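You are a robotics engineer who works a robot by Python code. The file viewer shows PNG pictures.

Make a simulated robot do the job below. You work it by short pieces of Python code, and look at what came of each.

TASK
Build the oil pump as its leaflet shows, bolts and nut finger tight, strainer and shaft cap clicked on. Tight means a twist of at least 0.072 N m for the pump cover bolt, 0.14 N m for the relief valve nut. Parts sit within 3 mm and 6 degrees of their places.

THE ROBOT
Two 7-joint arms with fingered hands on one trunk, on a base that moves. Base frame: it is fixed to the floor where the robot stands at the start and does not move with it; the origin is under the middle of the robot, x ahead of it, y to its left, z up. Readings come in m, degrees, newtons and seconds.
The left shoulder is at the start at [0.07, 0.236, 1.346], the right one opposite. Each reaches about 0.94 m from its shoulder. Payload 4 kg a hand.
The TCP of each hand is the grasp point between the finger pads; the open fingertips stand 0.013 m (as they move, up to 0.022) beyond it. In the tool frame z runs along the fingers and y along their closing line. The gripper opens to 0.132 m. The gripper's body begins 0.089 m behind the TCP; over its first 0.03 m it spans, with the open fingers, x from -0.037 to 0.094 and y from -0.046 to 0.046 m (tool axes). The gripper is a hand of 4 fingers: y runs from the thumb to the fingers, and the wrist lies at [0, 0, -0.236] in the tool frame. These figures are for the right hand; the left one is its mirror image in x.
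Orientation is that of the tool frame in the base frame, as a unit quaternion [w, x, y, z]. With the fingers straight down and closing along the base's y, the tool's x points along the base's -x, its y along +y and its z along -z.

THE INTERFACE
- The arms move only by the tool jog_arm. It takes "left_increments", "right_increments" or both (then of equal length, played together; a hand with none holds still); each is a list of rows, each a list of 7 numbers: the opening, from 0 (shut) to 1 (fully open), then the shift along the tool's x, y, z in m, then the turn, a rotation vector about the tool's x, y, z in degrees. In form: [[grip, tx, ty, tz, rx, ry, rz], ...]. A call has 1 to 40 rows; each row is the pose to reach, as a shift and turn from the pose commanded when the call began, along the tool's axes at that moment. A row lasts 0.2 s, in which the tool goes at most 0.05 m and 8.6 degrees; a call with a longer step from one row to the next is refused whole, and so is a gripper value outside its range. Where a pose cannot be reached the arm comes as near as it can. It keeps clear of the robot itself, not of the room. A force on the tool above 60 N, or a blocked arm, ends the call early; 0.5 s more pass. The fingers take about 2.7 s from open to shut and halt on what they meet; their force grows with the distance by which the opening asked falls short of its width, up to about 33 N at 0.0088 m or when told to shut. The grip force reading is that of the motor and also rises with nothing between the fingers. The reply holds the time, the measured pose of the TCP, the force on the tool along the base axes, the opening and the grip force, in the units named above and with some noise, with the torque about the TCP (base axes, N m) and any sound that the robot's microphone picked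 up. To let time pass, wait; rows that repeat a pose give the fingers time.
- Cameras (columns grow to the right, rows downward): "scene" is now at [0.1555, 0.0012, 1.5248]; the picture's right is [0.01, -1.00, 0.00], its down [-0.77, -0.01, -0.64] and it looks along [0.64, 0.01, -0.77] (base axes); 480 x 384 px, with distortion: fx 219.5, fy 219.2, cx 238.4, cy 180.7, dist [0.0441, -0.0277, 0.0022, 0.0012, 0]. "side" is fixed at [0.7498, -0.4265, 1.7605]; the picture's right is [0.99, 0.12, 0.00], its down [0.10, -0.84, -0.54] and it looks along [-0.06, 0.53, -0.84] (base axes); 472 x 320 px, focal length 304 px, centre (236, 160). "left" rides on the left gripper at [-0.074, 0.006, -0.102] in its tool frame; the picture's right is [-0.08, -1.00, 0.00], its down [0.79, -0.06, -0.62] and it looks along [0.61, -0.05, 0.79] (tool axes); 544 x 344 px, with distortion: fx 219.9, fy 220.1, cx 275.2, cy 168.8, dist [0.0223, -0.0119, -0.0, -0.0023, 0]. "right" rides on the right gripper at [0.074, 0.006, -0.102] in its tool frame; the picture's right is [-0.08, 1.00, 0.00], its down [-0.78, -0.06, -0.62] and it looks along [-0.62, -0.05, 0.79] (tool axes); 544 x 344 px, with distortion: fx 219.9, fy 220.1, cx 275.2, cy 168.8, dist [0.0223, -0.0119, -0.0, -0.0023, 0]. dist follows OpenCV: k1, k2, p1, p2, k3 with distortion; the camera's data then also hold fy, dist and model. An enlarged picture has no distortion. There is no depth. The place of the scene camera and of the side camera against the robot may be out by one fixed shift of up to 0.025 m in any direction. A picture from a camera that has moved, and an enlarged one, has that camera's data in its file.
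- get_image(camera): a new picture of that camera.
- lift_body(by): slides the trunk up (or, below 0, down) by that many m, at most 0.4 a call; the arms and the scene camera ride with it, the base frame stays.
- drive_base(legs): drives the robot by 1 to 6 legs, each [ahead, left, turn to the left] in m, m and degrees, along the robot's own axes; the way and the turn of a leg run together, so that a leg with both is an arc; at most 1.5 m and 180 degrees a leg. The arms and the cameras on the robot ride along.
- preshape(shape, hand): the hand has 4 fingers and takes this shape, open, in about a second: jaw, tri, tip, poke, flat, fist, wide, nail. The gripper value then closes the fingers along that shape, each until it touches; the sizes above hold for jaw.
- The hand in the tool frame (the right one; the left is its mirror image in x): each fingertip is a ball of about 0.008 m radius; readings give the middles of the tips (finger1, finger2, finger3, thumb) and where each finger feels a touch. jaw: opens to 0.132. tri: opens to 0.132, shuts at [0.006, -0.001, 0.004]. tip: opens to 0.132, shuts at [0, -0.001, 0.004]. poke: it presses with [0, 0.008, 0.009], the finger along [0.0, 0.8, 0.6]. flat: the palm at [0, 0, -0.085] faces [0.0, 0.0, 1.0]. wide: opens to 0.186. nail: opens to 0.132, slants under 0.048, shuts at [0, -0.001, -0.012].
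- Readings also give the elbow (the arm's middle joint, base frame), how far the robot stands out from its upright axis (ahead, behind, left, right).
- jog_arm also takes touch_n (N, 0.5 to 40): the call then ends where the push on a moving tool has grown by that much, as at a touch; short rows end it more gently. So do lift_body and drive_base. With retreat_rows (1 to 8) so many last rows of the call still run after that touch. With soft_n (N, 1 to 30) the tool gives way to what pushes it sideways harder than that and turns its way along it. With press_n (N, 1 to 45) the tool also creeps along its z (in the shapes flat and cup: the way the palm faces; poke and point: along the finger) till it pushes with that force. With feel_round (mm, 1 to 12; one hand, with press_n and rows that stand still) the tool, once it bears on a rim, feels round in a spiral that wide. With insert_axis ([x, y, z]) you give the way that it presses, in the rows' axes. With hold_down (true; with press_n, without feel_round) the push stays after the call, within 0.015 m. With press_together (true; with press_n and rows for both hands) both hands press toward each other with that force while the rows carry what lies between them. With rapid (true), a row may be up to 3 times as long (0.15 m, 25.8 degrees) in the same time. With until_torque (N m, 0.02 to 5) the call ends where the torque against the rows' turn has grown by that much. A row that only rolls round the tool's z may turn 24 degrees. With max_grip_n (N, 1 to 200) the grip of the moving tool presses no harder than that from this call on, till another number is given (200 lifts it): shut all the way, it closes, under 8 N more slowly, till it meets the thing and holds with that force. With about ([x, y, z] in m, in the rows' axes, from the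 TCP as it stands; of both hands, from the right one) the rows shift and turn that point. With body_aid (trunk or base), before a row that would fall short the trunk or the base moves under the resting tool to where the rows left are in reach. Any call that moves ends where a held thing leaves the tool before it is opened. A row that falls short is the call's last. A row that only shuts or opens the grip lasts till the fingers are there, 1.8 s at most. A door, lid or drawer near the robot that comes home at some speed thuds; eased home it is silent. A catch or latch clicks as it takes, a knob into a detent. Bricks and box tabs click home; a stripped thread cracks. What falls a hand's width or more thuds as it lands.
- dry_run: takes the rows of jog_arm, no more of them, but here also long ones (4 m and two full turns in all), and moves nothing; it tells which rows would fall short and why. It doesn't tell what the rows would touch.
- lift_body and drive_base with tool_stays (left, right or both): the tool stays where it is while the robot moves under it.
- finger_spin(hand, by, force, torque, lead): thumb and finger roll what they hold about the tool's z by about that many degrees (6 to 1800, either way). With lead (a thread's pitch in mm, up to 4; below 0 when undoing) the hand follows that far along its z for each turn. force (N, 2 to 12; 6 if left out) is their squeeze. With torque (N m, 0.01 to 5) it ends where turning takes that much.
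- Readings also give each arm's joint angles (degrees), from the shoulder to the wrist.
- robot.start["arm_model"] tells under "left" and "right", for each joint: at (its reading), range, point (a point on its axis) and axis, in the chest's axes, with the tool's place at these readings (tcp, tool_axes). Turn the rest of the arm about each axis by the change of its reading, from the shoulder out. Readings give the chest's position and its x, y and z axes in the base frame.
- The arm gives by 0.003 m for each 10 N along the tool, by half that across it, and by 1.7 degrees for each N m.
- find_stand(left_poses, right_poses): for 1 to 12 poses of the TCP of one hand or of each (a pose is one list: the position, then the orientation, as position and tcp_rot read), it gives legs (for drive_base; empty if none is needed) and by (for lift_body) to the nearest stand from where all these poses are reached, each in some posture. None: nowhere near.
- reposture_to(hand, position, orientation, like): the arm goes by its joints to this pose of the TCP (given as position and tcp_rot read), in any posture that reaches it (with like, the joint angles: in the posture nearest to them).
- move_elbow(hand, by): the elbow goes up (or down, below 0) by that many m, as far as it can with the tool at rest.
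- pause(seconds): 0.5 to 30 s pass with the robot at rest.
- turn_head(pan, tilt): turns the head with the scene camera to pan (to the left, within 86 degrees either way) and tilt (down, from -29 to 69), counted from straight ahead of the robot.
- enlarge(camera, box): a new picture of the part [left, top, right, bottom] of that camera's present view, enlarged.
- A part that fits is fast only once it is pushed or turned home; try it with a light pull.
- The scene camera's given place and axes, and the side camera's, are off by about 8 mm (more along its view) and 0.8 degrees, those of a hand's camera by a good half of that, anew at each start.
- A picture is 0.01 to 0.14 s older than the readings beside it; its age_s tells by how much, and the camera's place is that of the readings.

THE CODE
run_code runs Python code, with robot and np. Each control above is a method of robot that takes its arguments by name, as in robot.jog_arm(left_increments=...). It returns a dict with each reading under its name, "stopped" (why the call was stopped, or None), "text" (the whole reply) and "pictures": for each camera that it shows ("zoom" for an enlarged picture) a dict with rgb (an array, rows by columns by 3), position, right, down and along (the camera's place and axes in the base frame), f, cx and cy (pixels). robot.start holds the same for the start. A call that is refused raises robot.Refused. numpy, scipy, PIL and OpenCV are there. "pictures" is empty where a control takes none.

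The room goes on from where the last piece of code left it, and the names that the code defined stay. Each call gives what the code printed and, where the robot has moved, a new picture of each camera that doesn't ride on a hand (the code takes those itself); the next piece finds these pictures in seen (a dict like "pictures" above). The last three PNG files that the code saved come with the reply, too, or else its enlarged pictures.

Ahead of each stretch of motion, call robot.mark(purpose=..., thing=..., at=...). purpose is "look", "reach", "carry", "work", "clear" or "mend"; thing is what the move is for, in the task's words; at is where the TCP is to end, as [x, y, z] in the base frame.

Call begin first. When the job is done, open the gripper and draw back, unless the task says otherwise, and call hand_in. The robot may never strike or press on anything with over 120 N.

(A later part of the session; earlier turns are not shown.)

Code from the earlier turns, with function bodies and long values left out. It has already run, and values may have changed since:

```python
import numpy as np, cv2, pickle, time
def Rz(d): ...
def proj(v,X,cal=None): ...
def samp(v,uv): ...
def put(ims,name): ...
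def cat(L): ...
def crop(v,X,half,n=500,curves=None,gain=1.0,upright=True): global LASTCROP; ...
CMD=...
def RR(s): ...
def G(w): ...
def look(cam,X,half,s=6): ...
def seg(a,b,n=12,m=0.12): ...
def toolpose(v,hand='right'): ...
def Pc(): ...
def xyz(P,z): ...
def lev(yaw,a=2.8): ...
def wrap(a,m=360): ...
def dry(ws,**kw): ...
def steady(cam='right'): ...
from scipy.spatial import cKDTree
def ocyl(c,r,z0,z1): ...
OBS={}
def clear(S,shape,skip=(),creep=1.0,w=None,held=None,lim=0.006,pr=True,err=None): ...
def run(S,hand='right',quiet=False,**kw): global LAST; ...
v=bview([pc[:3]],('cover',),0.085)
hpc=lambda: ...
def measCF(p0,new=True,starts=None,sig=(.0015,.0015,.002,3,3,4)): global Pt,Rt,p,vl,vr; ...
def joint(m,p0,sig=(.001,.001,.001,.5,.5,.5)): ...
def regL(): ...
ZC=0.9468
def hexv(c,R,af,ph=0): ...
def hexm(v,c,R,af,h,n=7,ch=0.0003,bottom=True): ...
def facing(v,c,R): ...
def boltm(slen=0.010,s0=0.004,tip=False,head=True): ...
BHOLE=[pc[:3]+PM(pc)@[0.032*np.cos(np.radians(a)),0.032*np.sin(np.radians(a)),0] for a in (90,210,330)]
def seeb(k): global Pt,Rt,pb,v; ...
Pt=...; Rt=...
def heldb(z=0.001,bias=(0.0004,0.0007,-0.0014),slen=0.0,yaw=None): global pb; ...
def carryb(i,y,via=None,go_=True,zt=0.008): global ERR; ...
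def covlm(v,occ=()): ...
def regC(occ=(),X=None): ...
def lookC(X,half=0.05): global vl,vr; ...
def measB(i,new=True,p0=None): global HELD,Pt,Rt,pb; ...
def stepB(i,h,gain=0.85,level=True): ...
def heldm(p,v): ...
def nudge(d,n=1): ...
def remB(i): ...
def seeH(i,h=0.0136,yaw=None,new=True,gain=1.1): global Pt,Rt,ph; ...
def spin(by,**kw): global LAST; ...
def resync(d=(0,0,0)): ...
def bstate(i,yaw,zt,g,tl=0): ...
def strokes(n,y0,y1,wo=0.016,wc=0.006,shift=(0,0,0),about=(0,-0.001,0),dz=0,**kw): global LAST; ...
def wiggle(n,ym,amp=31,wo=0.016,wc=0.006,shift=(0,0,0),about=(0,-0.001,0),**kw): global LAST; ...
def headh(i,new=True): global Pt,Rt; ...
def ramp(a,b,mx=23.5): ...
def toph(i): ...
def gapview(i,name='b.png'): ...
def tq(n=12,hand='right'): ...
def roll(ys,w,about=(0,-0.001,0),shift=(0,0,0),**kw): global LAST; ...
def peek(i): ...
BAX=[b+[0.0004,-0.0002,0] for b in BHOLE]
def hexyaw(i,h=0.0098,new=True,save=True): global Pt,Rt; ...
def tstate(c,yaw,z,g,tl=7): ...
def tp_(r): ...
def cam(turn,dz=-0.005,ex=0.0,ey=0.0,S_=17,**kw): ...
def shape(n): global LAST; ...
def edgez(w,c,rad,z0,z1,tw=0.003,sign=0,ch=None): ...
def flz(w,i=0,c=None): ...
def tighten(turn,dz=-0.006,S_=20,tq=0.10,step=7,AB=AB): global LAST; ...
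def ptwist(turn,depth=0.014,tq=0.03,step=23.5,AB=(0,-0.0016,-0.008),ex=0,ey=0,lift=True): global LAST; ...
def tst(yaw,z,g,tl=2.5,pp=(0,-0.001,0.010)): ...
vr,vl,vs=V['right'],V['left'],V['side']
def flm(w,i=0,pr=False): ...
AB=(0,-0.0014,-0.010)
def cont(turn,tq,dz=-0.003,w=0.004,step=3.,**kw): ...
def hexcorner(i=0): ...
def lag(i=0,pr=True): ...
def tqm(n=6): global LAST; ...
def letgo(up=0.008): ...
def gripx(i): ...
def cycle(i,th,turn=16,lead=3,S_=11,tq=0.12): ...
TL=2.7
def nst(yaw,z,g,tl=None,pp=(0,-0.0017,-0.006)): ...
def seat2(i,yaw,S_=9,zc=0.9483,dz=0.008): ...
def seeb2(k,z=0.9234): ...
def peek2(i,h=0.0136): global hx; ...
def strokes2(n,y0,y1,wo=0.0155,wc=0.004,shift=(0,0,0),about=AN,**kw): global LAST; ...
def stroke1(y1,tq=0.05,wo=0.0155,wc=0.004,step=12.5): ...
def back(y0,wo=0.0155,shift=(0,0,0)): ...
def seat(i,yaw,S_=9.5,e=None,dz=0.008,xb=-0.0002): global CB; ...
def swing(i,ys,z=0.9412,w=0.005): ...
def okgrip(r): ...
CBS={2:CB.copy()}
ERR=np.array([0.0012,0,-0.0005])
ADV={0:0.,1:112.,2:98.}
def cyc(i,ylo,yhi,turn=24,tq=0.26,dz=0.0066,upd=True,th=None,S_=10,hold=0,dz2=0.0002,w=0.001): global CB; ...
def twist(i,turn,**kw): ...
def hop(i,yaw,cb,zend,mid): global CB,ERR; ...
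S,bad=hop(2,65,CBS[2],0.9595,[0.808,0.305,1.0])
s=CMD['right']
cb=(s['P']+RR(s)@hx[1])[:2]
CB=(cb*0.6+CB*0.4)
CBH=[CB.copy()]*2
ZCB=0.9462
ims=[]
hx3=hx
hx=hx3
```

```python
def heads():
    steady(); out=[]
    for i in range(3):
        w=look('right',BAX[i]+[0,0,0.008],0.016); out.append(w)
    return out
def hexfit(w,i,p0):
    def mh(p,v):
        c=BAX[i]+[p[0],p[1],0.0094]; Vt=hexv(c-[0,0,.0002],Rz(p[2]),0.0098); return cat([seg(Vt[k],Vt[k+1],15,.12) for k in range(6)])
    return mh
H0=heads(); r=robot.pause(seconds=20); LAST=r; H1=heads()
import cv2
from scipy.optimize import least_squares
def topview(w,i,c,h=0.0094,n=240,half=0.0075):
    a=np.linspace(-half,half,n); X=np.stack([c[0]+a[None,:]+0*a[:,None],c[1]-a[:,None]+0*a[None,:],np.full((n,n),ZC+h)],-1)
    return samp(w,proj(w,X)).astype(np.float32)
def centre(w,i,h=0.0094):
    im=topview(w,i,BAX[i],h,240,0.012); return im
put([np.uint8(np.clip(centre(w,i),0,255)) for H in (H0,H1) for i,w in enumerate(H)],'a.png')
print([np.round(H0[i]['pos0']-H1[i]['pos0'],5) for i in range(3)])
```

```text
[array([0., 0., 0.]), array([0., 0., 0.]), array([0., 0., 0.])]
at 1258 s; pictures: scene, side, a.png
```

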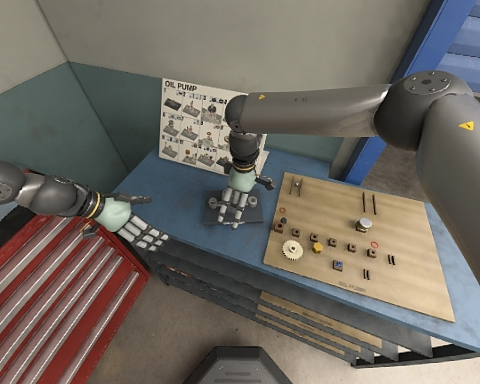

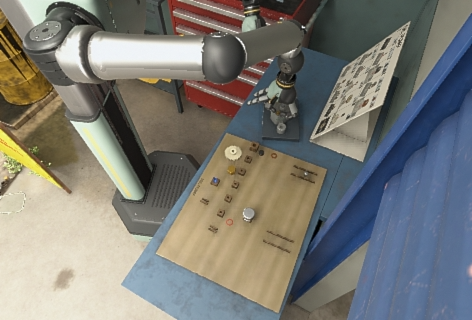

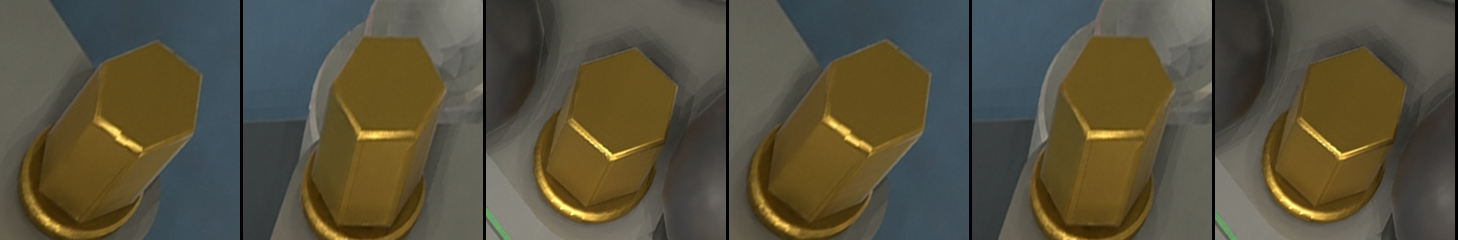

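```python
def rotdiff(w0,w1,i):
    a=topview(w0,i,BAX[i],0.0094,480,0.012); b=topview(w1,i,BAX[i],0.0094,480,0.012)
    g=lambda im: cv2.GaussianBlur(((im[...,0]-im[...,2])+0.5*im[...,1]).astype(np.float32),(0,0),1.5)
    a,b=g(a),g(b); c={0:(300,195),1:(292,178),2:(282,205)}[i]
    yy,xx=np.mgrid[:480,:480]; m=(np.hypot(xx-c[0],yy-c[1])<125).astype(np.uint8)
    W=np.eye(2,3,dtype=np.float32); cc,W=cv2.findTransformECC(a,b,W,cv2.MOTION_EUCLIDEAN,(3,200,1e-7),m,1)
    return round(cc,4),round(-np.degrees(np.arctan2(W[1,0],W[0,0])),2),np.round((W[:,:2]@c+W[:,2]-c)*0.05,2)
for i in range(3): print(i,rotdiff(H0[i],H1[i],i))
lookC(BHOLE[0]+[0,0,0.012],0.06); regC()
for i in range(3):
    try: print(i,flm(vl,i))
    except Exception as ex: print(i,ex)
put([crop(vl,BAX[i]+[0,0,0.005],0.014,480,gain=1.5) for i in range(3)],'a.png')
```

```text
0 (0.9971, np.float32(0.3), array([ 0.01, -0.09]))
1 (0.9972, np.float32(0.24), array([-0.03, -0.03]))
2 (0.9988, np.float32(0.2), array([-0.01, -0.08]))
reg [(0.24, 0.48)] [(0.51, 0.31)] ERR [ 0.8 -1.  -2.7] vs reading [-1.   1.3 -2.6]
0 [ 0.26  0.63  0.44 -0.04  0.48  0.44 12.4 ]
1 [ 0.21  0.25  0.23 -0.04  0.27 -0.6  12.4 ]
2 [ 1.09  0.85  0.97 -0.04  1.01  0.56 12.96]
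at 1258 s; pictures: a.png
```

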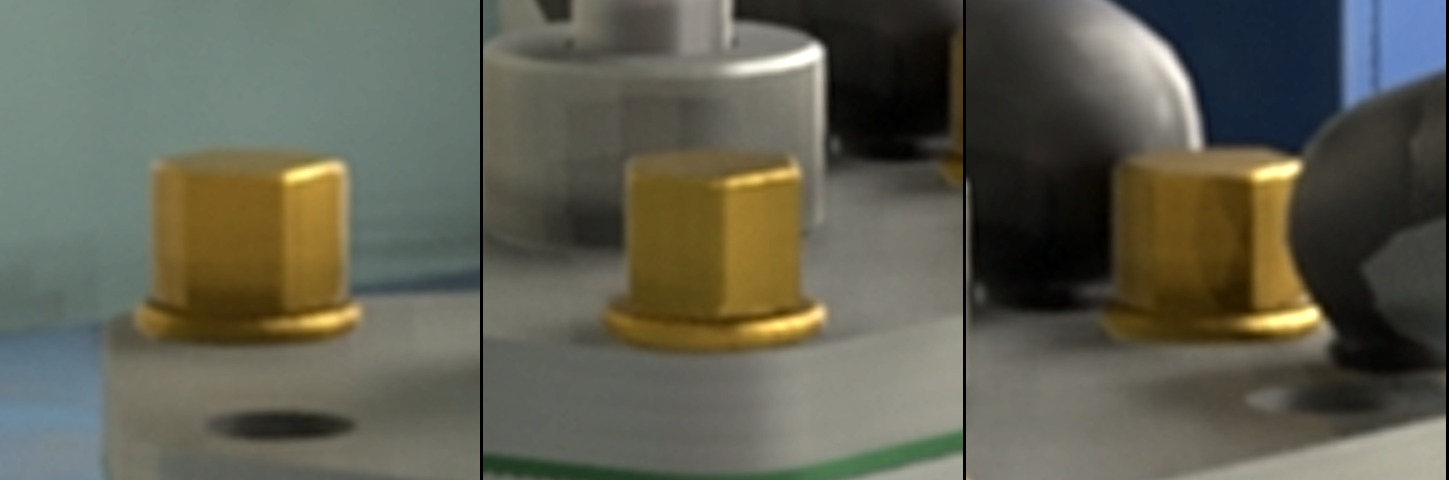

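```python
ADV[2]=87.; STEP=3.5; hx=hx3
r=cyc(2,28,100,turn=46,tq=None,dz=0.0066,S_=12,dz2=-0.0007,w=0.0)
```

```text
t1261.5 right pos [0.8162 0.2794 0.9412] d [ 0.9 -1.1  1.6] yaw 75.4 tilt [0.8 2.8] F [1.2, -0.1, 10.1] T [-0.06, -0.01, 0.05] w 0.0059 gf 7.6 q [  97    4 -116   72  -67   17   -6]  
   | right_touch: [-, [0.0006, 0.0033, -0.0107], -, [0.0018, -0.0066, -0.0096]]
   | right joints allow a turn about the tool's z of: [180.0, -190.0]
[[0.5, 7.3, -13.6], [0.7, -11.4, -16.0]]
t1265.8 right pos [0.8168 0.2797 0.9423] d [ 0.8 -1.6  3.4] yaw 29.2 tilt [0.7 2.4] F [-1.4, -2.1, 13.9] T [0.0, -0.08, 0.01] w 0.0178 gf 2.3 q [  95    4 -112   71  -71   14   38]  
   | right_touch: [-, [-0.0019, 0.0147, -0.0044], -, [-0.0067, -0.012, -0.006]]
   | right joints allow a turn about the tool's z of: [140.0, -230.0]
hex 53.3 vs pads -6 [(0.76, 0.3)] top in tool [  0.31  -2.49 -12.49]
advance -8.1 total 79
at 1267 s; pictures: scene, side, a.png
```

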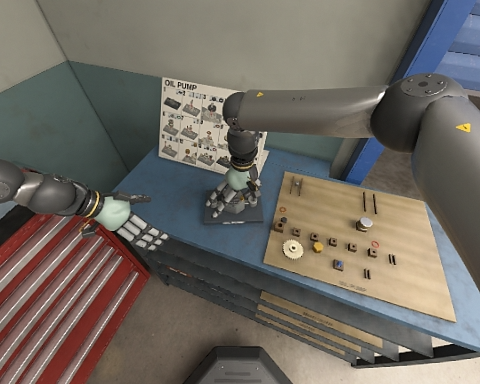

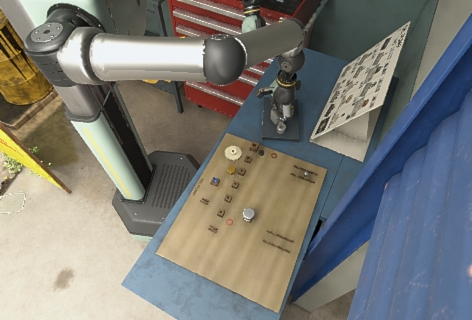

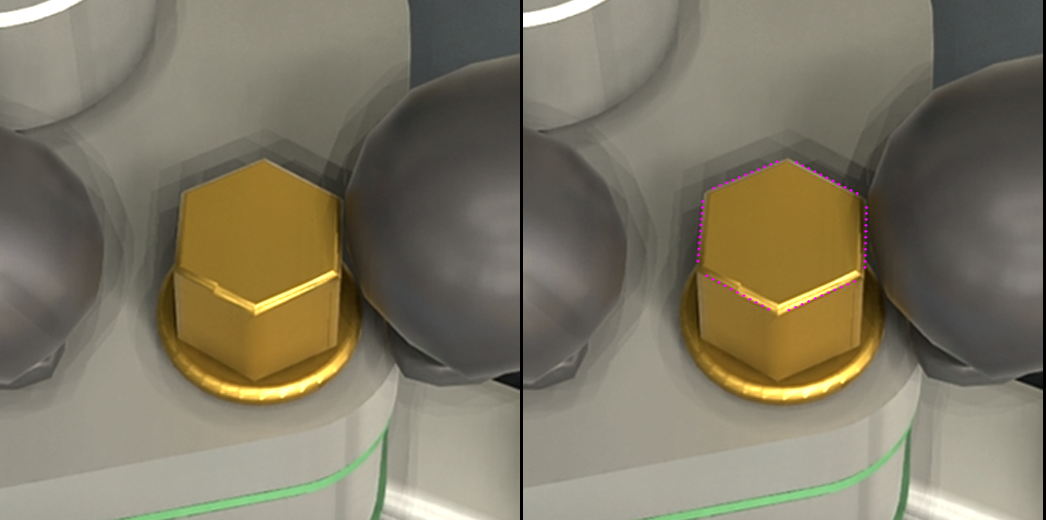

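```python
STEP=5.; ZCB=0.9470
def tighten(i,ylo,yhi,goal,n=4,dz=0.0060):
    for k in range(n):
        a0=ADV[i]; th=(hx[0]+30)%60; th=float(max(t for t in th+60*np.arange(-4,5) if t<=yhi))
        r=cyc(i,ylo,yhi,turn=27,tq=None,dz=dz,S_=10.5,dz2=0.0,w=0.001)
        if r is None or r['stopped'] or ADV[i]-a0<5 or ADV[i]>=goal: break
tighten(2,26,101,128)
```

```text
t1267.9 right pos [0.8164 0.2808 0.9446] d [0. 0. 0.] yaw 30.7 tilt [1.  2.3] F [0.4, 0.1, -0.1] T [-0.01, 0.01, -0.03] w 0.0147 gf 0.1 q [  96    5 -112   73  -71   14   38] STOP: stopped in row 2 (right hand): the held thing left the tool; the commanded pose is now the measured one
   | right joints allow a turn about the tool's z of: [140.0, -230.0]
   | stopped in row 2 (right hand): the held thing left the tool; the commanded pose is now the measured one
[[0.1, 15.3, -11.0], [0.7, -16.6, -12.6]]
GRIP NOT OK
at 1268 s; pictures: scene, side
```

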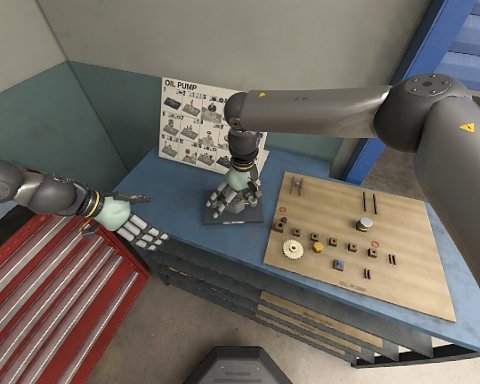

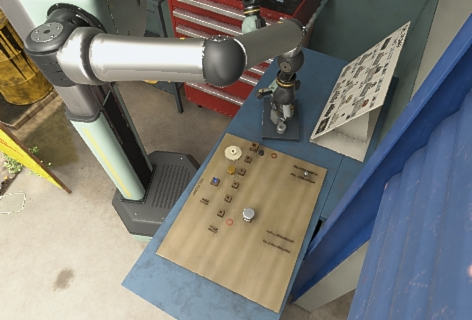

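```python
hx=hexyaw(2,0.0095); CBH=CBH[:-1]
r=cyc(2,26,101,turn=27,tq=None,dz=0.0060,S_=10.5,dz2=0.0,w=0.001,upd=False)
if r is not None and not r['stopped'] and ADV[2]>85: tighten(2,26,101,128,n=3)
```

```text
hex 52.5 vs pads -8 [(0.68, 0.36)] top in tool [  0.67  -2.32 -13.28]
t1272.8 right pos [0.8153 0.2794 0.9439] d [ 0.1 -0.1  2.9] yaw 82.6 tilt [0.2 2.7] F [0.3, 0.4, 4.4] T [-0.01, 0.03, 0.0] w 0.0055 gf 5.1 q [ 101    2 -122   74  -63   22   -9]  
   | right joints allow a turn about the tool's z of: [190.0, -180.0]
[[0.8, 8.1, -13.6], [0.0, -11.7, -14.8]]
t1275.6 right pos [0.8172 0.2782 0.9444] d [ 1.7 -1.9  3.4] yaw 55.3 tilt [0.3 2.7] F [-0.1, -1.9, 6.3] T [0.01, -0.02, 0.01] w 0.0165 gf 0.0 q [  98    4 -116   72  -68   17   14]  
   | right joints allow a turn about the tool's z of: [160.0, -200.0]
hex 55.4 vs pads 30 [(0.71, 0.19)] top in tool [ 0.67 -1.82 -9.98]
advance -2.9 total 76
at 1276 s; pictures: scene, side, a.png
```

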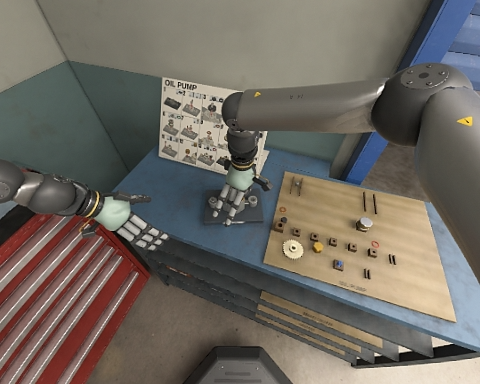

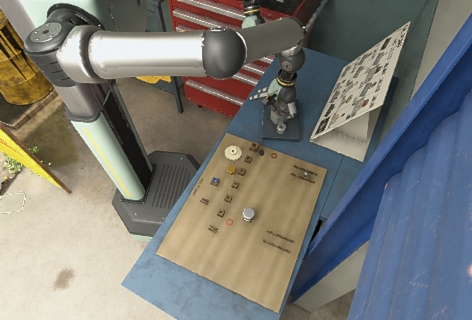

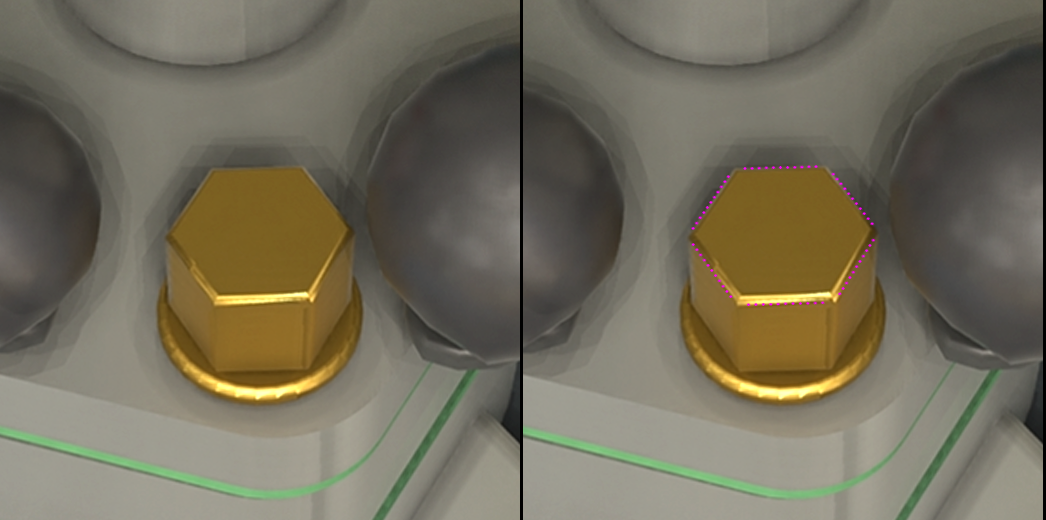

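```python
def cycp(i,ylo,yhi,turn=22,dz=0.0068,S_=10.5,tq=None):
    global CB
    th=(hx[0]+30)%60; th=float(max(t for t in th+60*np.arange(-4,5) if t<=yhi))
    r=seat(i,th,e=hx[1]*[0.8,1,1],dz=dz)
    f=np.array(r['right_fingertips'])
    if r['stopped'] or abs(f[1][2]-f[3][2]-0.0012)>0.0028 or r['e'][2]>-0.0138 or abs(r['e'][0])>0.0024: print('GRIP NOT OK'); return None
    dz2=float(np.clip(r['e'][2]*-1-0.0156,-0.0015,0.001))
    return twist(i,min(turn,th-ylo),ex=float(np.clip((r['e'][0]+0.0002)*0.8,-0.0013,0.0013)),dz=dz2,tq=tq,up=dz-dz2,S_=S_,w=0.001)
ZCB=0.9464
r=cycp(2,30,98)
```

```text
t1280.2 right pos [0.8156 0.2755 0.9413] d [ 0.6 -3.3  1.7] yaw 85.3 tilt [-0.   2.9] F [1.1, -0.6, 5.4] T [0.05, 0.06, -0.02] w 0.0052 gf 5.8 q [ 101    2 -122   74  -62   22  -12]  
   | right joints allow a turn about the tool's z of: [190.0, -170.0]
[[0.5, 6.1, -14.4], [-0.6, -10.0, -14.8]]
reg [(0.12, 0.55)] [(0.55, 0.35)] ERR [ 2.3 -3.8  0.1] vs reading [ 1.7 -0.5 -1.6]
top in tool [ -3.98   0.46 -16.73]
GRIP NOT OK
at 1280 s; pictures: scene, side, a.png
```

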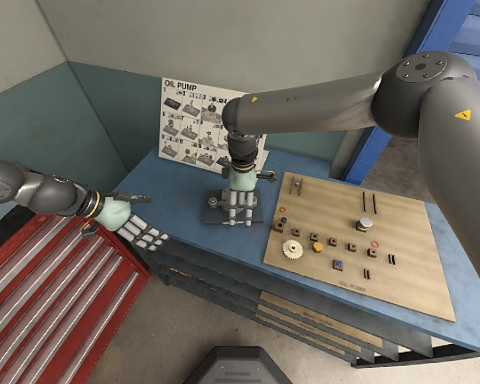

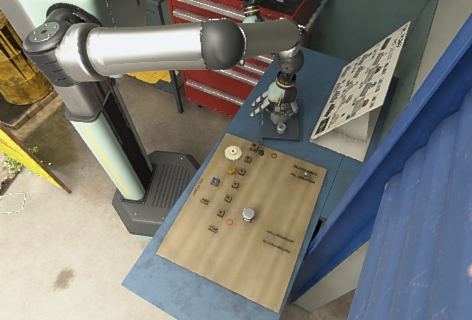

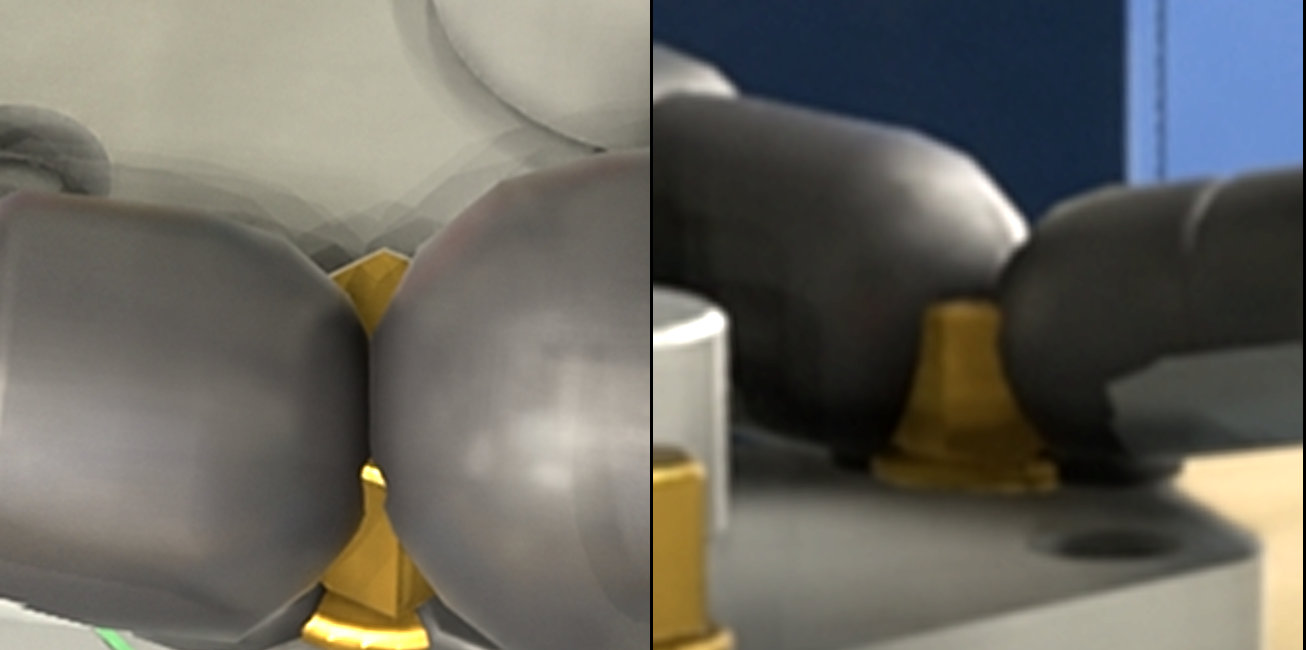

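```python
def gripx2(w=None):
    if w is None:
        s=CMD['right']; w=look('right',np.array(LAST['right_position'])+RR(s)@np.array([0,-0.0015,-0.010]),0.017)
    Pt,Rt=toolpose(w); xs=np.arange(-0.002,0.012,0.00005); ys=np.arange(-0.006,0.003,0.00005)
    X=Pt+xs[:,None,None]*Rt[:,0]+ys[None,:,None]*Rt[:,1]+(-0.0064)*Rt[:,2]
    a=samp(w,proj(w,X)).astype(float); g=((a[...,0]-a[...,2])/(a.sum(2)+30))>0.17
    rows=np.where(g.sum(1)>20)[0]; return xs[rows[-1]]-0.0065
x=gripx2(vr); print(x*1000)
r=twist(2,22,ex=-0.0011,dz=0.0003,tq=None,up=0.0066,S_=10.5,w=0.001)
```

```text
-1.6500000000000117
t1282.6 right pos [0.8155 0.2808 0.9438] d [0.2 0.4 3.9] yaw 63.7 tilt [0.1 2.9] F [1.2, -0.3, 6.6] T [0.02, -0.08, 0.01] w 0.0155 gf 0.0 q [  98    3 -118   73  -67   18    7]  
   | right_touch: [-, [-0.0033, 0.011, -0.0043], -, [-0.0032, -0.013, -0.0054]]
   | right joints allow a turn about the tool's z of: [170.0, -200.0]
hex 5.8 vs pads -28 [(0.7, 0.21)] top in tool [ 0.51 -3.04 -9.96]
advance -10.4 total 66
at 1288 s; pictures: scene, side, a.png
```

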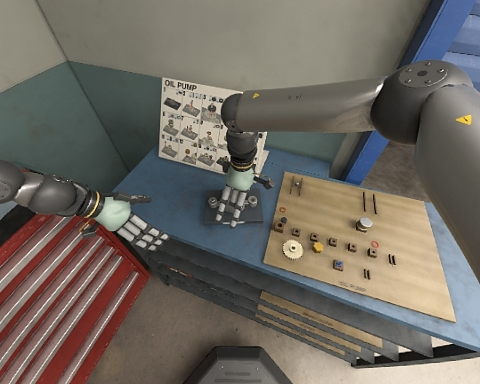

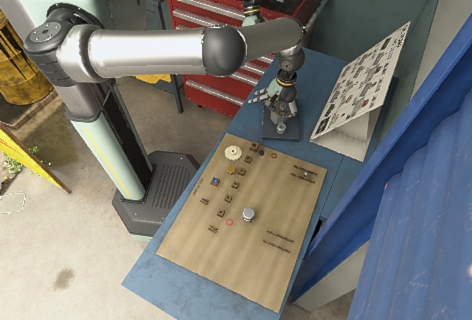

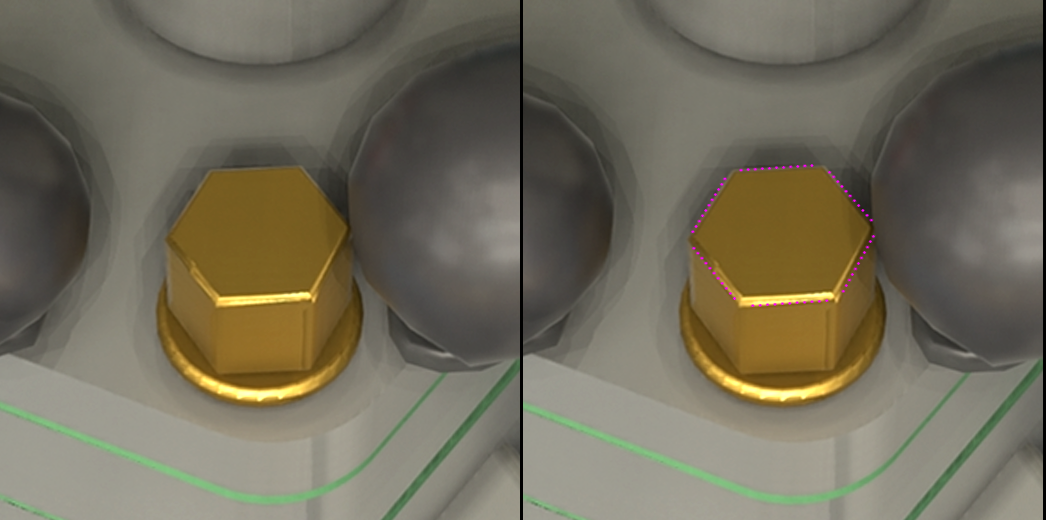

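```python
WO=0.0195
def cy(i,ylo,yhi,turn=24,dz=0.0066,S_=10.5,step=5.,tq=None,pic=True):
    global CB,hx
    th=(hx[0]+30)%60; th=float(max(t for t in th+60*np.arange(-4,5) if t<=yhi)); h0=hx[0]
    s=CMD['right']; CBH.append((s['P']+RR(s)@(hx[1]+[0.0002,0,0]))[:2]); CB=np.average(CBH[-3:],axis=0,weights=[1,1,2][-len(CBH[-3:]):])
    zc=ZCB; y0=s['yaw']; n=max(1,int(np.ceil(abs(th-y0)/8.3))); z0=s['P'][2]
    S=[dict(s,g=G(WO),P=s['P']+[0,0,0.002])] if s['g']<G(WO)-0.005 else []
    S+=[nst(y0+(th-y0)*f,max(z0,zc+0.002) if f<1 else zc+0.001,WO) for f in np.linspace(0,1,n+1)[1:]]
    S+=[nst(th,z,g) for z,g in ((zc,0.014),(zc,0.008),(zc-0.0003,0.004),(zc-0.001,0.004),(zc-dz*0.45,0.004),(zc-dz*0.8,0.004),(zc-dz,0.004),(zc-dz,0.004))]
    r=run(S,max_grip_n=9.5,quiet=True); f=np.array(r['right_fingertips']); F=r['right_ft_force']; x=gripx2() if pic else 0.
    print('seat %.0f'%th,np.round(f[[1,3],1:]*1000,1).tolist(),'w',r['right_grip_width'],'F',F,'x %.1f'%(x*1000))
    if r['stopped'] or abs(f[1][2]-f[3][2]-0.0012)>0.0028 or f[1][2]<-0.0158 or r['right_grip_width']<0.003 or not 1.0<F[2]<16 or abs(x)>0.003: print('GRIP NOT OK'); return None
    turn=min(turn,th-ylo); dz2=float(np.clip((F[2]-5.5)*0.00035,-0.001,0.002)); ex=float(np.clip((x+0.0002)*0.6,-0.001,0.001))
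    n=int(np.ceil(turn/step)); ys=[th-1]+list(th-np.linspace(1,turn,n+1)[1:])
    r=roll(ys+[ys[-1]],[0.001]*len(ys)+[WO],about=AB,shift=RR(CMD['right'])[:,0]*ex+[0,0,dz2],max_grip_n=S_,**({'until_torque':tq} if tq else {})); st=r['stopped']
    s=CMD['right']; up=ZCB+0.0025-s['P'][2]; r=run([dict(s,g=G(WO),P=s['P']+[0,0,up*f]) for f in ((0,0.55,1) if st else (0.55,1))],quiet=True)
    hx=hexyaw(i,h=0.0095); a=wrap(h0-hx[0]-10,60)+10; ADV[i]+=a; print('advance %.1f total %.0f'%(a,ADV[i])); return a
CBH=[CB.copy()]
a=cy(2,30,98)
```

```text
seat 96 [[7.2, -14.9], [-9.3, -15.6]] w 0.0051 F [0.0, 0.1, 4.7] x 0.2
t1298.5 right pos [0.8174 0.2793 0.9438] d [1.5 0.7 4.3] yaw 72.0 tilt [-0.4  2.5] F [0.7, 0.3, 8.0] T [0.0, -0.07, 0.0] w 0.0212 gf 0.0 q [ 100    2 -120   73  -65   20    0]  
   | right_touch: [-, [-0.0019, 0.0127, -0.0044], -, [-0.0051, -0.0141, -0.0047]]
   | right joints allow a turn about the tool's z of: [180.0, -190.0]
hex 2.7 vs pads 21 [(0.61, 0.35)] top in tool [-0.32 -2.1  -8.41]
advance 3.2 total 69
at 1299 s; pictures: scene, side, a.png
```

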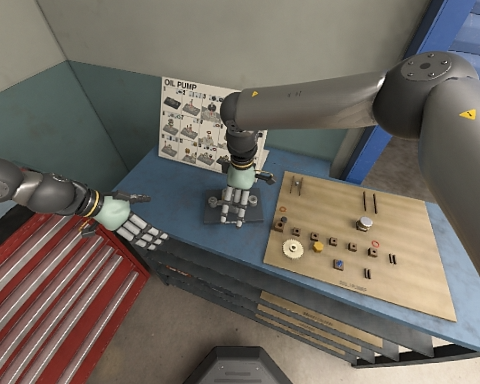

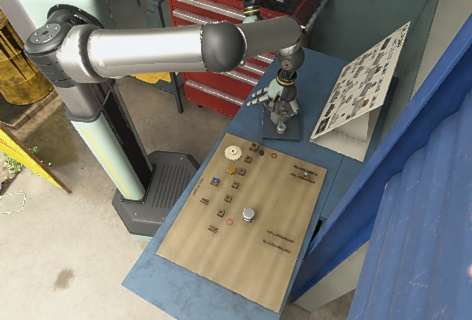

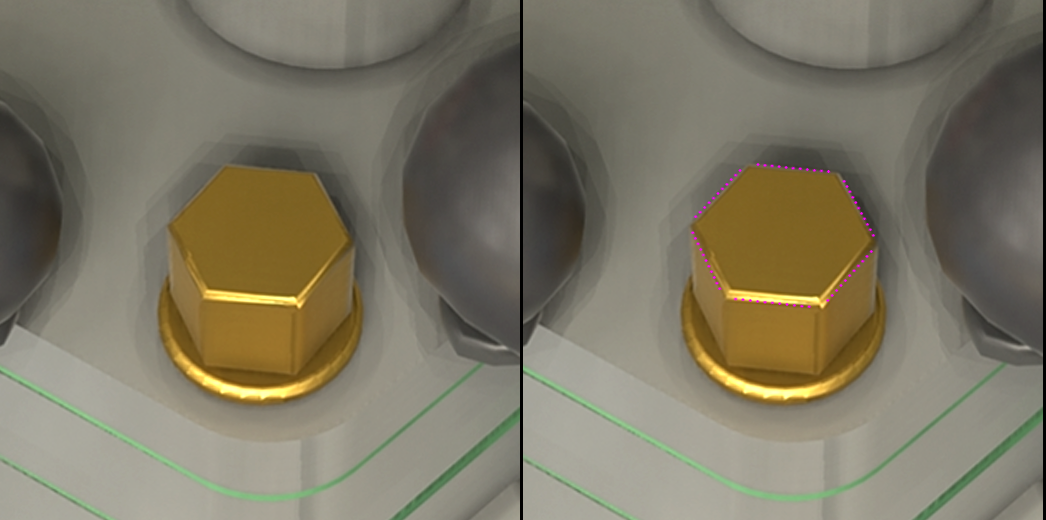

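```python
TL=3.6
a=cy(2,30,98,turn=24,dz=0.0062,S_=12,step=6.,tq=0.10)
```

```text
seat 93 [[8.1, -12.6], [-9.8, -13.8]] w 0.0032 F [-3.4, -0.5, 2.5] x 0.6
t1304.2 right pos [0.8156 0.2768 0.943 ] d [-0.3 -0.9  3.8] yaw 92.5 tilt [-0.4  3.2] F [-2.6, -0.3, 0.2] T [0.0, 0.0, 0.08] w 0.002 gf 11.6 q [ 102    2 -123   74  -62   23  -19] STOP: stopped in row 2 (right hand): the torque grew by the amount asked; the commanded pose is now the measured one
   | right_touch: [-, [0.0005, 0.0052, -0.0124], -, [0.0006, -0.0066, -0.014]]
   | right joints allow a turn about the tool's z of: [200.0, -170.0]
   | stopped in row 2 (right hand): the torque grew by the amount asked; the commanded pose is now the measured one
hex 4.1 vs pads 2 [(0.65, 0.33)] top in tool [ 0.5  -1.62 -5.1 ]
advance -1.4 total 67
at 1306 s; pictures: scene, side, a.png
```

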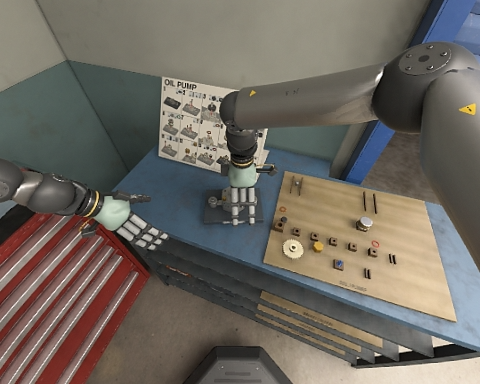

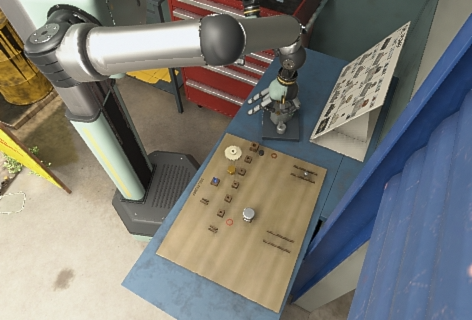

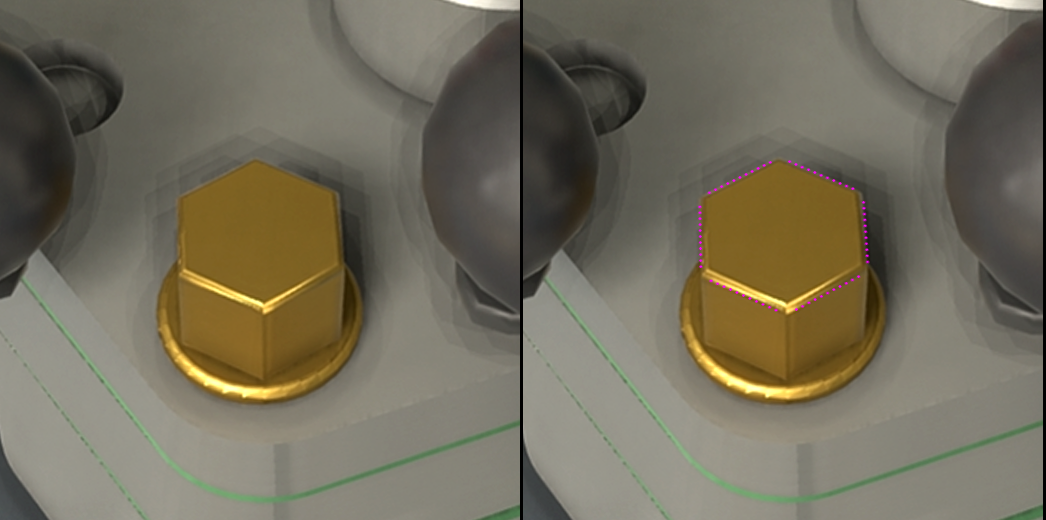

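```python
def cy(i,ylo,yhi,lagmax=24,dz=0.0066,S_=12,step=5.,tq=None,pic=True):
    global CB,hx
    sq=(hx[0]+30)%60; sq=float(max(t for t in sq+60*np.arange(-4,5) if t<=yhi+15)); th=min(sq,yhi); h0=hx[0]
    s=CMD['right']; CBH.append((s['P']+RR(s)@(hx[1]+[0.0002,0,0]))[:2]); CB=np.average(CBH[-3:],axis=0,weights=[1,1,2][-len(CBH[-3:]):])
    zc=ZCB; y0=s['yaw']; n=max(1,int(np.ceil(abs(th-y0)/8.3))); z0=s['P'][2]
    S=[nst(y0+(th-y0)*f,max(min(z0,zc+0.004),zc+0.002) if f<1 else zc+0.001,WO) for f in np.linspace(0,1,n+1)[1:]]
    S+=[nst(th,z,g) for z,g in ((zc,0.014),(zc,0.008),(zc-0.0003,0.0045),(zc-0.001,0.0045),(zc-dz*0.45,0.0045),(zc-dz*0.8,0.0045),(zc-dz,0.0045),(zc-dz,0.0045))]
    r=run(S,max_grip_n=9.5,quiet=True); f=np.array(r['right_fingertips']); F=r['right_ft_force']; x=gripx2() if pic else 0.
    print('seat %.0f (square %.0f)'%(th,sq),np.round(f[[1,3],1:]*1000,1).tolist(),'w',r['right_grip_width'],'F',F,'Tz',r['right_ft_torque'][2],'x %.1f'%(x*1000))
    if r['stopped'] or abs(f[1][2]-f[3][2]-0.0012)>0.0028 or f[1][2]<-0.0158 or r['right_grip_width']<0.003 or not 0.5<F[2]<16 or abs(x)>0.003: print('GRIP NOT OK'); return None
    turn=th-max(sq-lagmax,ylo); dz2=float(np.clip((F[2]-7)*0.00035,-0.0015,0.002)); ex=float(np.clip((x+0.0002)*0.6,-0.001,0.001))
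    n=max(3,int(np.ceil(turn/step))); ys=[th-1]+list(th-np.linspace(1,turn,n+1)[1:])
    r=roll(ys+[ys[-1]],[0.0]*len(ys)+[WO],about=AB,shift=RR(CMD['right'])[:,0]*ex+[0,0,dz2],max_grip_n=S_,**({'until_torque':tq} if tq else {})); st=r['stopped']
    s=CMD['right']; up=ZCB+0.0025-s['P'][2]; r=run([dict(s,g=G(WO),P=s['P']+[0,0,up*f]) for f in ((0,0.55,1) if st else (0.55,1))],quiet=True)
    hx=hexyaw(i,h=0.0095); a=wrap(h0-hx[0]-10,60)+10; ADV[i]+=a; print('advance %.1f total %.0f'%(a,ADV[i])); return a
a=cy(2,38,82,lagmax=26)
```

```text
seat 82 (square 94) [[9.6, -11.9], [-11.3, -14.1]] w 0.0051 F [-0.6, -1.7, 2.3] Tz 0.02 x 0.8
t1311.4 right pos [0.8168 0.2788 0.9435] d [0.8 1.1 5.2] yaw 67.7 tilt [0.5 3.1] F [-0.3, -2.6, 4.1] T [0.0, -0.04, 0.0] w 0.02 gf 0.1 q [  98    4 -118   72  -67   19    2]  
   | right_touch: [-, [-0.001, 0.0123, -0.0032], -, [-0.0031, -0.015, -0.0044]]
   | right joints allow a turn about the tool's z of: [180.0, -190.0]
hex 59.8 vs pads 22 [(0.61, 0.24)] top in tool [-0.5  -1.7  -4.71]
advance 4.3 total 72
at 1312 s; pictures: scene, side, a.png
```

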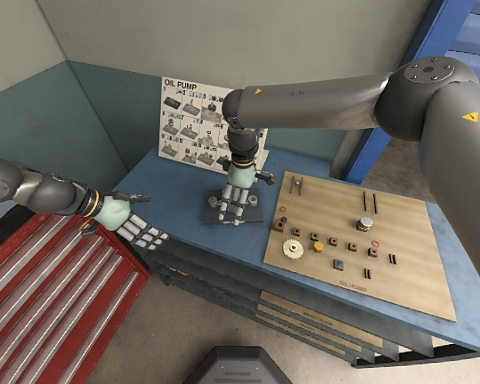

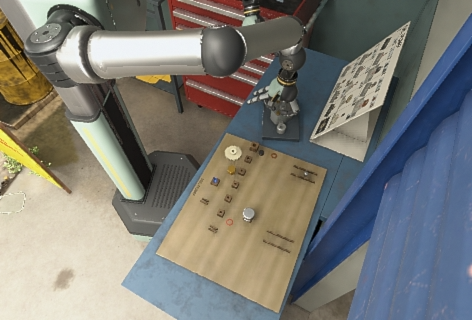

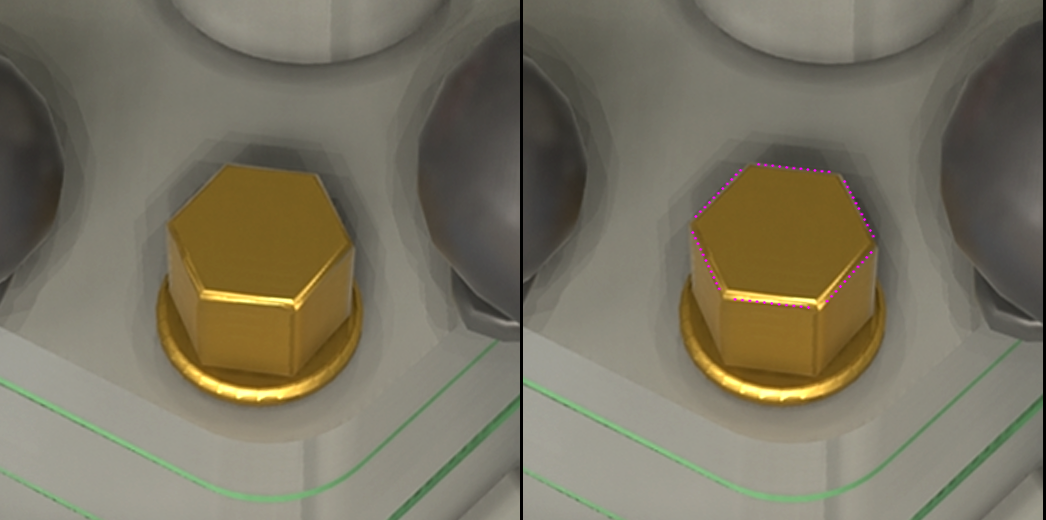

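```python
def cy(i,ylo,yhi,slow=14,rate=1.4,lead=13,dz=0.0066,S_=12,tq=None,pic=True):
    global CB,hx,ZCB
    sq=(hx[0]+30)%60; sq=float(max(t for t in sq+60*np.arange(-4,5) if t<=yhi+15)); th=min(sq,yhi); h0=hx[0]
    s=CMD['right']; CBH.append((s['P']+RR(s)@(hx[1]+[0.0002,0,0]))[:2]); CB=np.average(CBH[-3:],axis=0,weights=[1,1,2][-len(CBH[-3:]):])
    ZCB=0.5*ZCB+0.5*(s['P'][2]-hx[1][2]-0.0108)
    zc=ZCB; y0=s['yaw']; n=max(1,int(np.ceil(abs(th-y0)/8.3))); z0=s['P'][2]
    S=[nst(y0+(th-y0)*f,max(min(z0,zc+0.005),zc+0.002) if f<1 else zc+0.001,WO) for f in np.linspace(0,1,n+1)[1:]]
    S+=[nst(th,z,g) for z,g in ((zc,0.014),(zc,0.008),(zc-0.0003,0.0045),(zc-0.001,0.0045),(zc-dz*0.45,0.0045),(zc-dz*0.8,0.0045),(zc-dz,0.0045),(zc-dz,0.0045))]
    r=run(S,max_grip_n=9.5,quiet=True); f=np.array(r['right_fingertips']); F=r['right_ft_force']; x=gripx2() if pic else 0.
    print('seat %.0f (square %.0f) zc %.4f'%(th,sq,zc),np.round(f[[1,3],1:]*1000,1).tolist(),'w',r['right_grip_width'],'F',F,'Tz',r['right_ft_torque'][2],'x %.1f'%(x*1000))
    if r['stopped'] or abs(f[1][2]-f[3][2]-0.0012)>0.0028 or f[1][2]<-0.0158 or r['right_grip_width']<0.003 or not 0.5<F[2]<16 or abs(x)>0.003: print('GRIP NOT OK'); return None
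    dz2=float(np.clip((F[2]-7)*0.0004,-0.002,0.002)); ex=float(np.clip((x+0.0002)*0.6,-0.001,0.001))
    y1=min(sq-lead,th-1); ys=[th-1]+(list(np.linspace(th-1,y1,int(np.ceil((th-1-y1)/5))+1)[1:]) if th-1-y1>0.1 else []); y2=max(y1-slow,ylo)
    ys+=list(np.linspace(y1,y2,max(1,int(round((y1-y2)/rate)))+1)[1:])
    r=roll(ys+[ys[-1]],[0.0]*len(ys)+[WO],about=AB,shift=RR(CMD['right'])[:,0]*ex+[0,0,dz2],max_grip_n=S_,**({'until_torque':tq} if tq else {})); st=r['stopped']
    s=CMD['right']; up=ZCB+0.0025-s['P'][2]; r=run([dict(s,g=G(WO),P=s['P']+[0,0,up*f]) for f in ((0,0.55,1) if st else (0.55,1))],quiet=True)
    hx=hexyaw(i,h=0.0095); a=wrap(h0-hx[0]-12,60)+12; ADV[i]+=a; print('advance %.1f total %.0f'%(a,ADV[i])); return a
a=cy(2,38,82)
```

```text
t1315.9 right pos [0.8187 0.2787 0.9534] d [0. 0. 0.] yaw 81.9 tilt [0.2 3.5] F [-1.6, 0.8, 3.6] T [0.01, 0.01, 0.0] w 0.0055 gf 0.1 q [ 100    3 -120   72  -66   22  -11] STOP: stopped in row 7 (right hand): the held thing left the tool; the commanded pose is now the measured one
   | right joints allow a turn about the tool's z of: [190.0, -180.0]
   | stopped in row 7 (right hand): the held thing left the tool; the commanded pose is now the measured one
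seat 82 (square 90) zc 0.9446 [[10.1, -11.8], [-12.1, -12.3]] w 0.0055 F [-1.6, 0.8, 3.6] Tz 0.0 x 5.4
GRIP NOT OK
at 1316 s; pictures: scene, side, 10396_zoom.png
```

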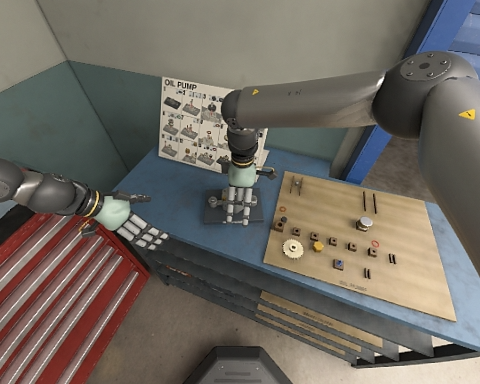

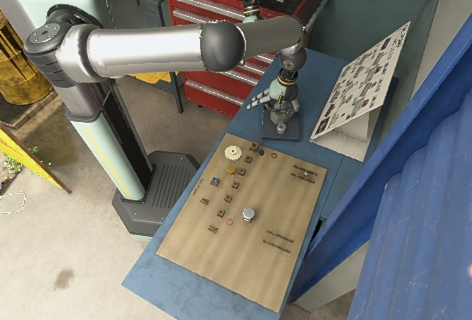

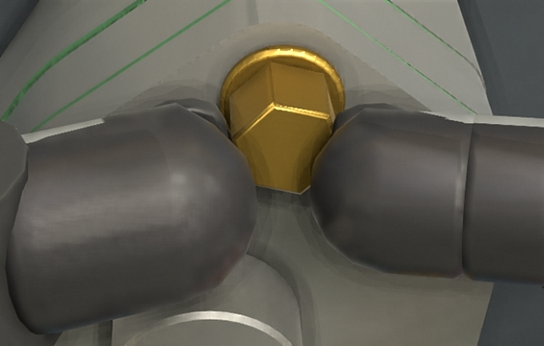

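```python
print(LAST['text'][-700:])
robot.mark(purpose='mend',thing='pump cover bolt 3',at=[0.818,0.279,0.947])
s=CMD['right']; r=run([dict(s,g=G(WO)),nst(82,0.9525,WO),nst(82,0.949,WO)]); hx=hexyaw(2,0.0095); print(CB,ZCB)
```

```text
right_shape: nail
right_fingertips: [[0.0232, 0.1025, -0.0122], [0.0001, 0.0101, -0.0118], [-0.0227, 0.0985, -0.0077], [-0.0002, -0.0121, -0.0123]]
right_joint angles: [100.5, 2.6, -119.6, 72.5, -65.7, 21.6, -10.8]
right_elbow: [0.6633, 0.066, 1.365]
right joints allow a turn about the tool's z of: [190.0, -180.0]
trunk travel left (down, up): [-0.798, 0.142]
robot x, y, heading: [0.2478, 0.288, 0.0]
stands out: [0.645, 0.288, 0.642, 0.305]
chest position: [0.2494, 0.2913, 1.3186]
chest axes: [[1.0, 0.0012, -0.003], [-0.0012, 1.0, -0.0017], [0.003, 0.0017, 1.0]]
head pan, tilt: [0.6, 50.0]
stopped in row 7 (right hand): the held thing left the tool; the commanded pose is now the measured one
t1317.9 right pos [0.8142 0.2781 0.9459] d [-1.8  0.4 -3.1] yaw 81.9 tilt [0.5 3.5] F [-0.4, 0.0, -0.5] T [-0.01, 0.0, 0.03] w 0.0202 gf 0.1 q [ 100    3 -119   74  -65   21  -10]  
   | right joints allow a turn about the tool's z of: [190.0, -180.0]
hex 1.5 vs pads 9 [(0.64, 0.4)] top in tool [ -0.05  -2.42 -12.07]
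[0.818  0.2774] 0.9446065303627633
at 1318 s; pictures: scene, side, a.png
```

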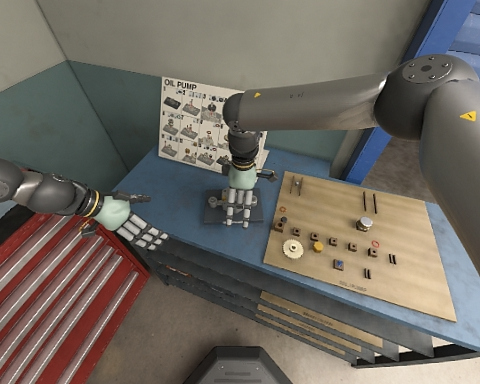

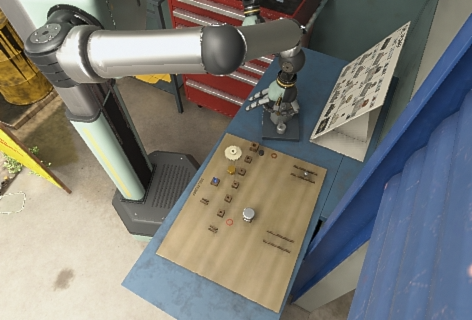

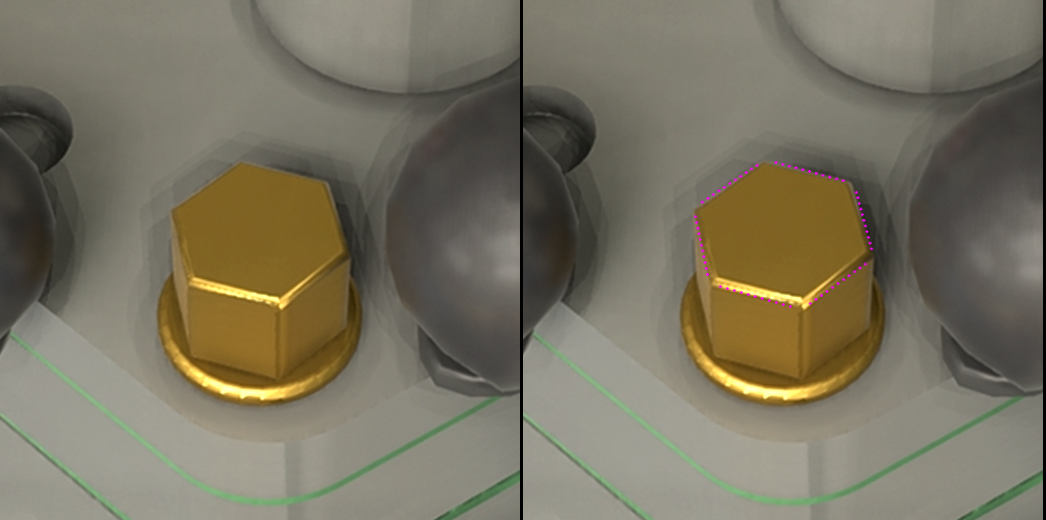

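```python
def recal():
    global ZCB,CBH
    s=CMD['right']; ZCB=s['P'][2]-hx[1][2]-0.0112; CBH=[(s['P']+RR(s)@(hx[1]+[0.0002,0,0]))[:2]]
recal(); robot.mark(purpose='work',thing='pump cover bolt 3',at=[0.818,0.279,0.942])
a=cy(2,38,82)
```

```text
seat 82 (square 91) zc 0.9501 [[8.3, -13.4], [-10.5, -15.1]] w 0.0058 F [0.7, -1.0, 5.2] Tz 0.09 x -0.5
t1324.9 right pos [0.819  0.2788 0.9442] d [1.8 0.8 1.5] yaw 64.3 tilt [0.7 2.9] F [0.5, -2.7, 10.3] T [0.01, -0.08, 0.04] w 0.0213 gf 0.1 q [  98    4 -116   72  -68   18    5]  
   | right_touch: [-, [-0.0013, 0.014, -0.0028], -, [-0.0059, -0.0166, -0.0054]]
   | right joints allow a turn about the tool's z of: [170.0, -200.0]
hex 58.4 vs pads 24 [(0.74, 0.34)] top in tool [ 0.18 -0.69 -7.35]
advance 3.1 total 75
at 1326 s; pictures: scene, side, a.png
```

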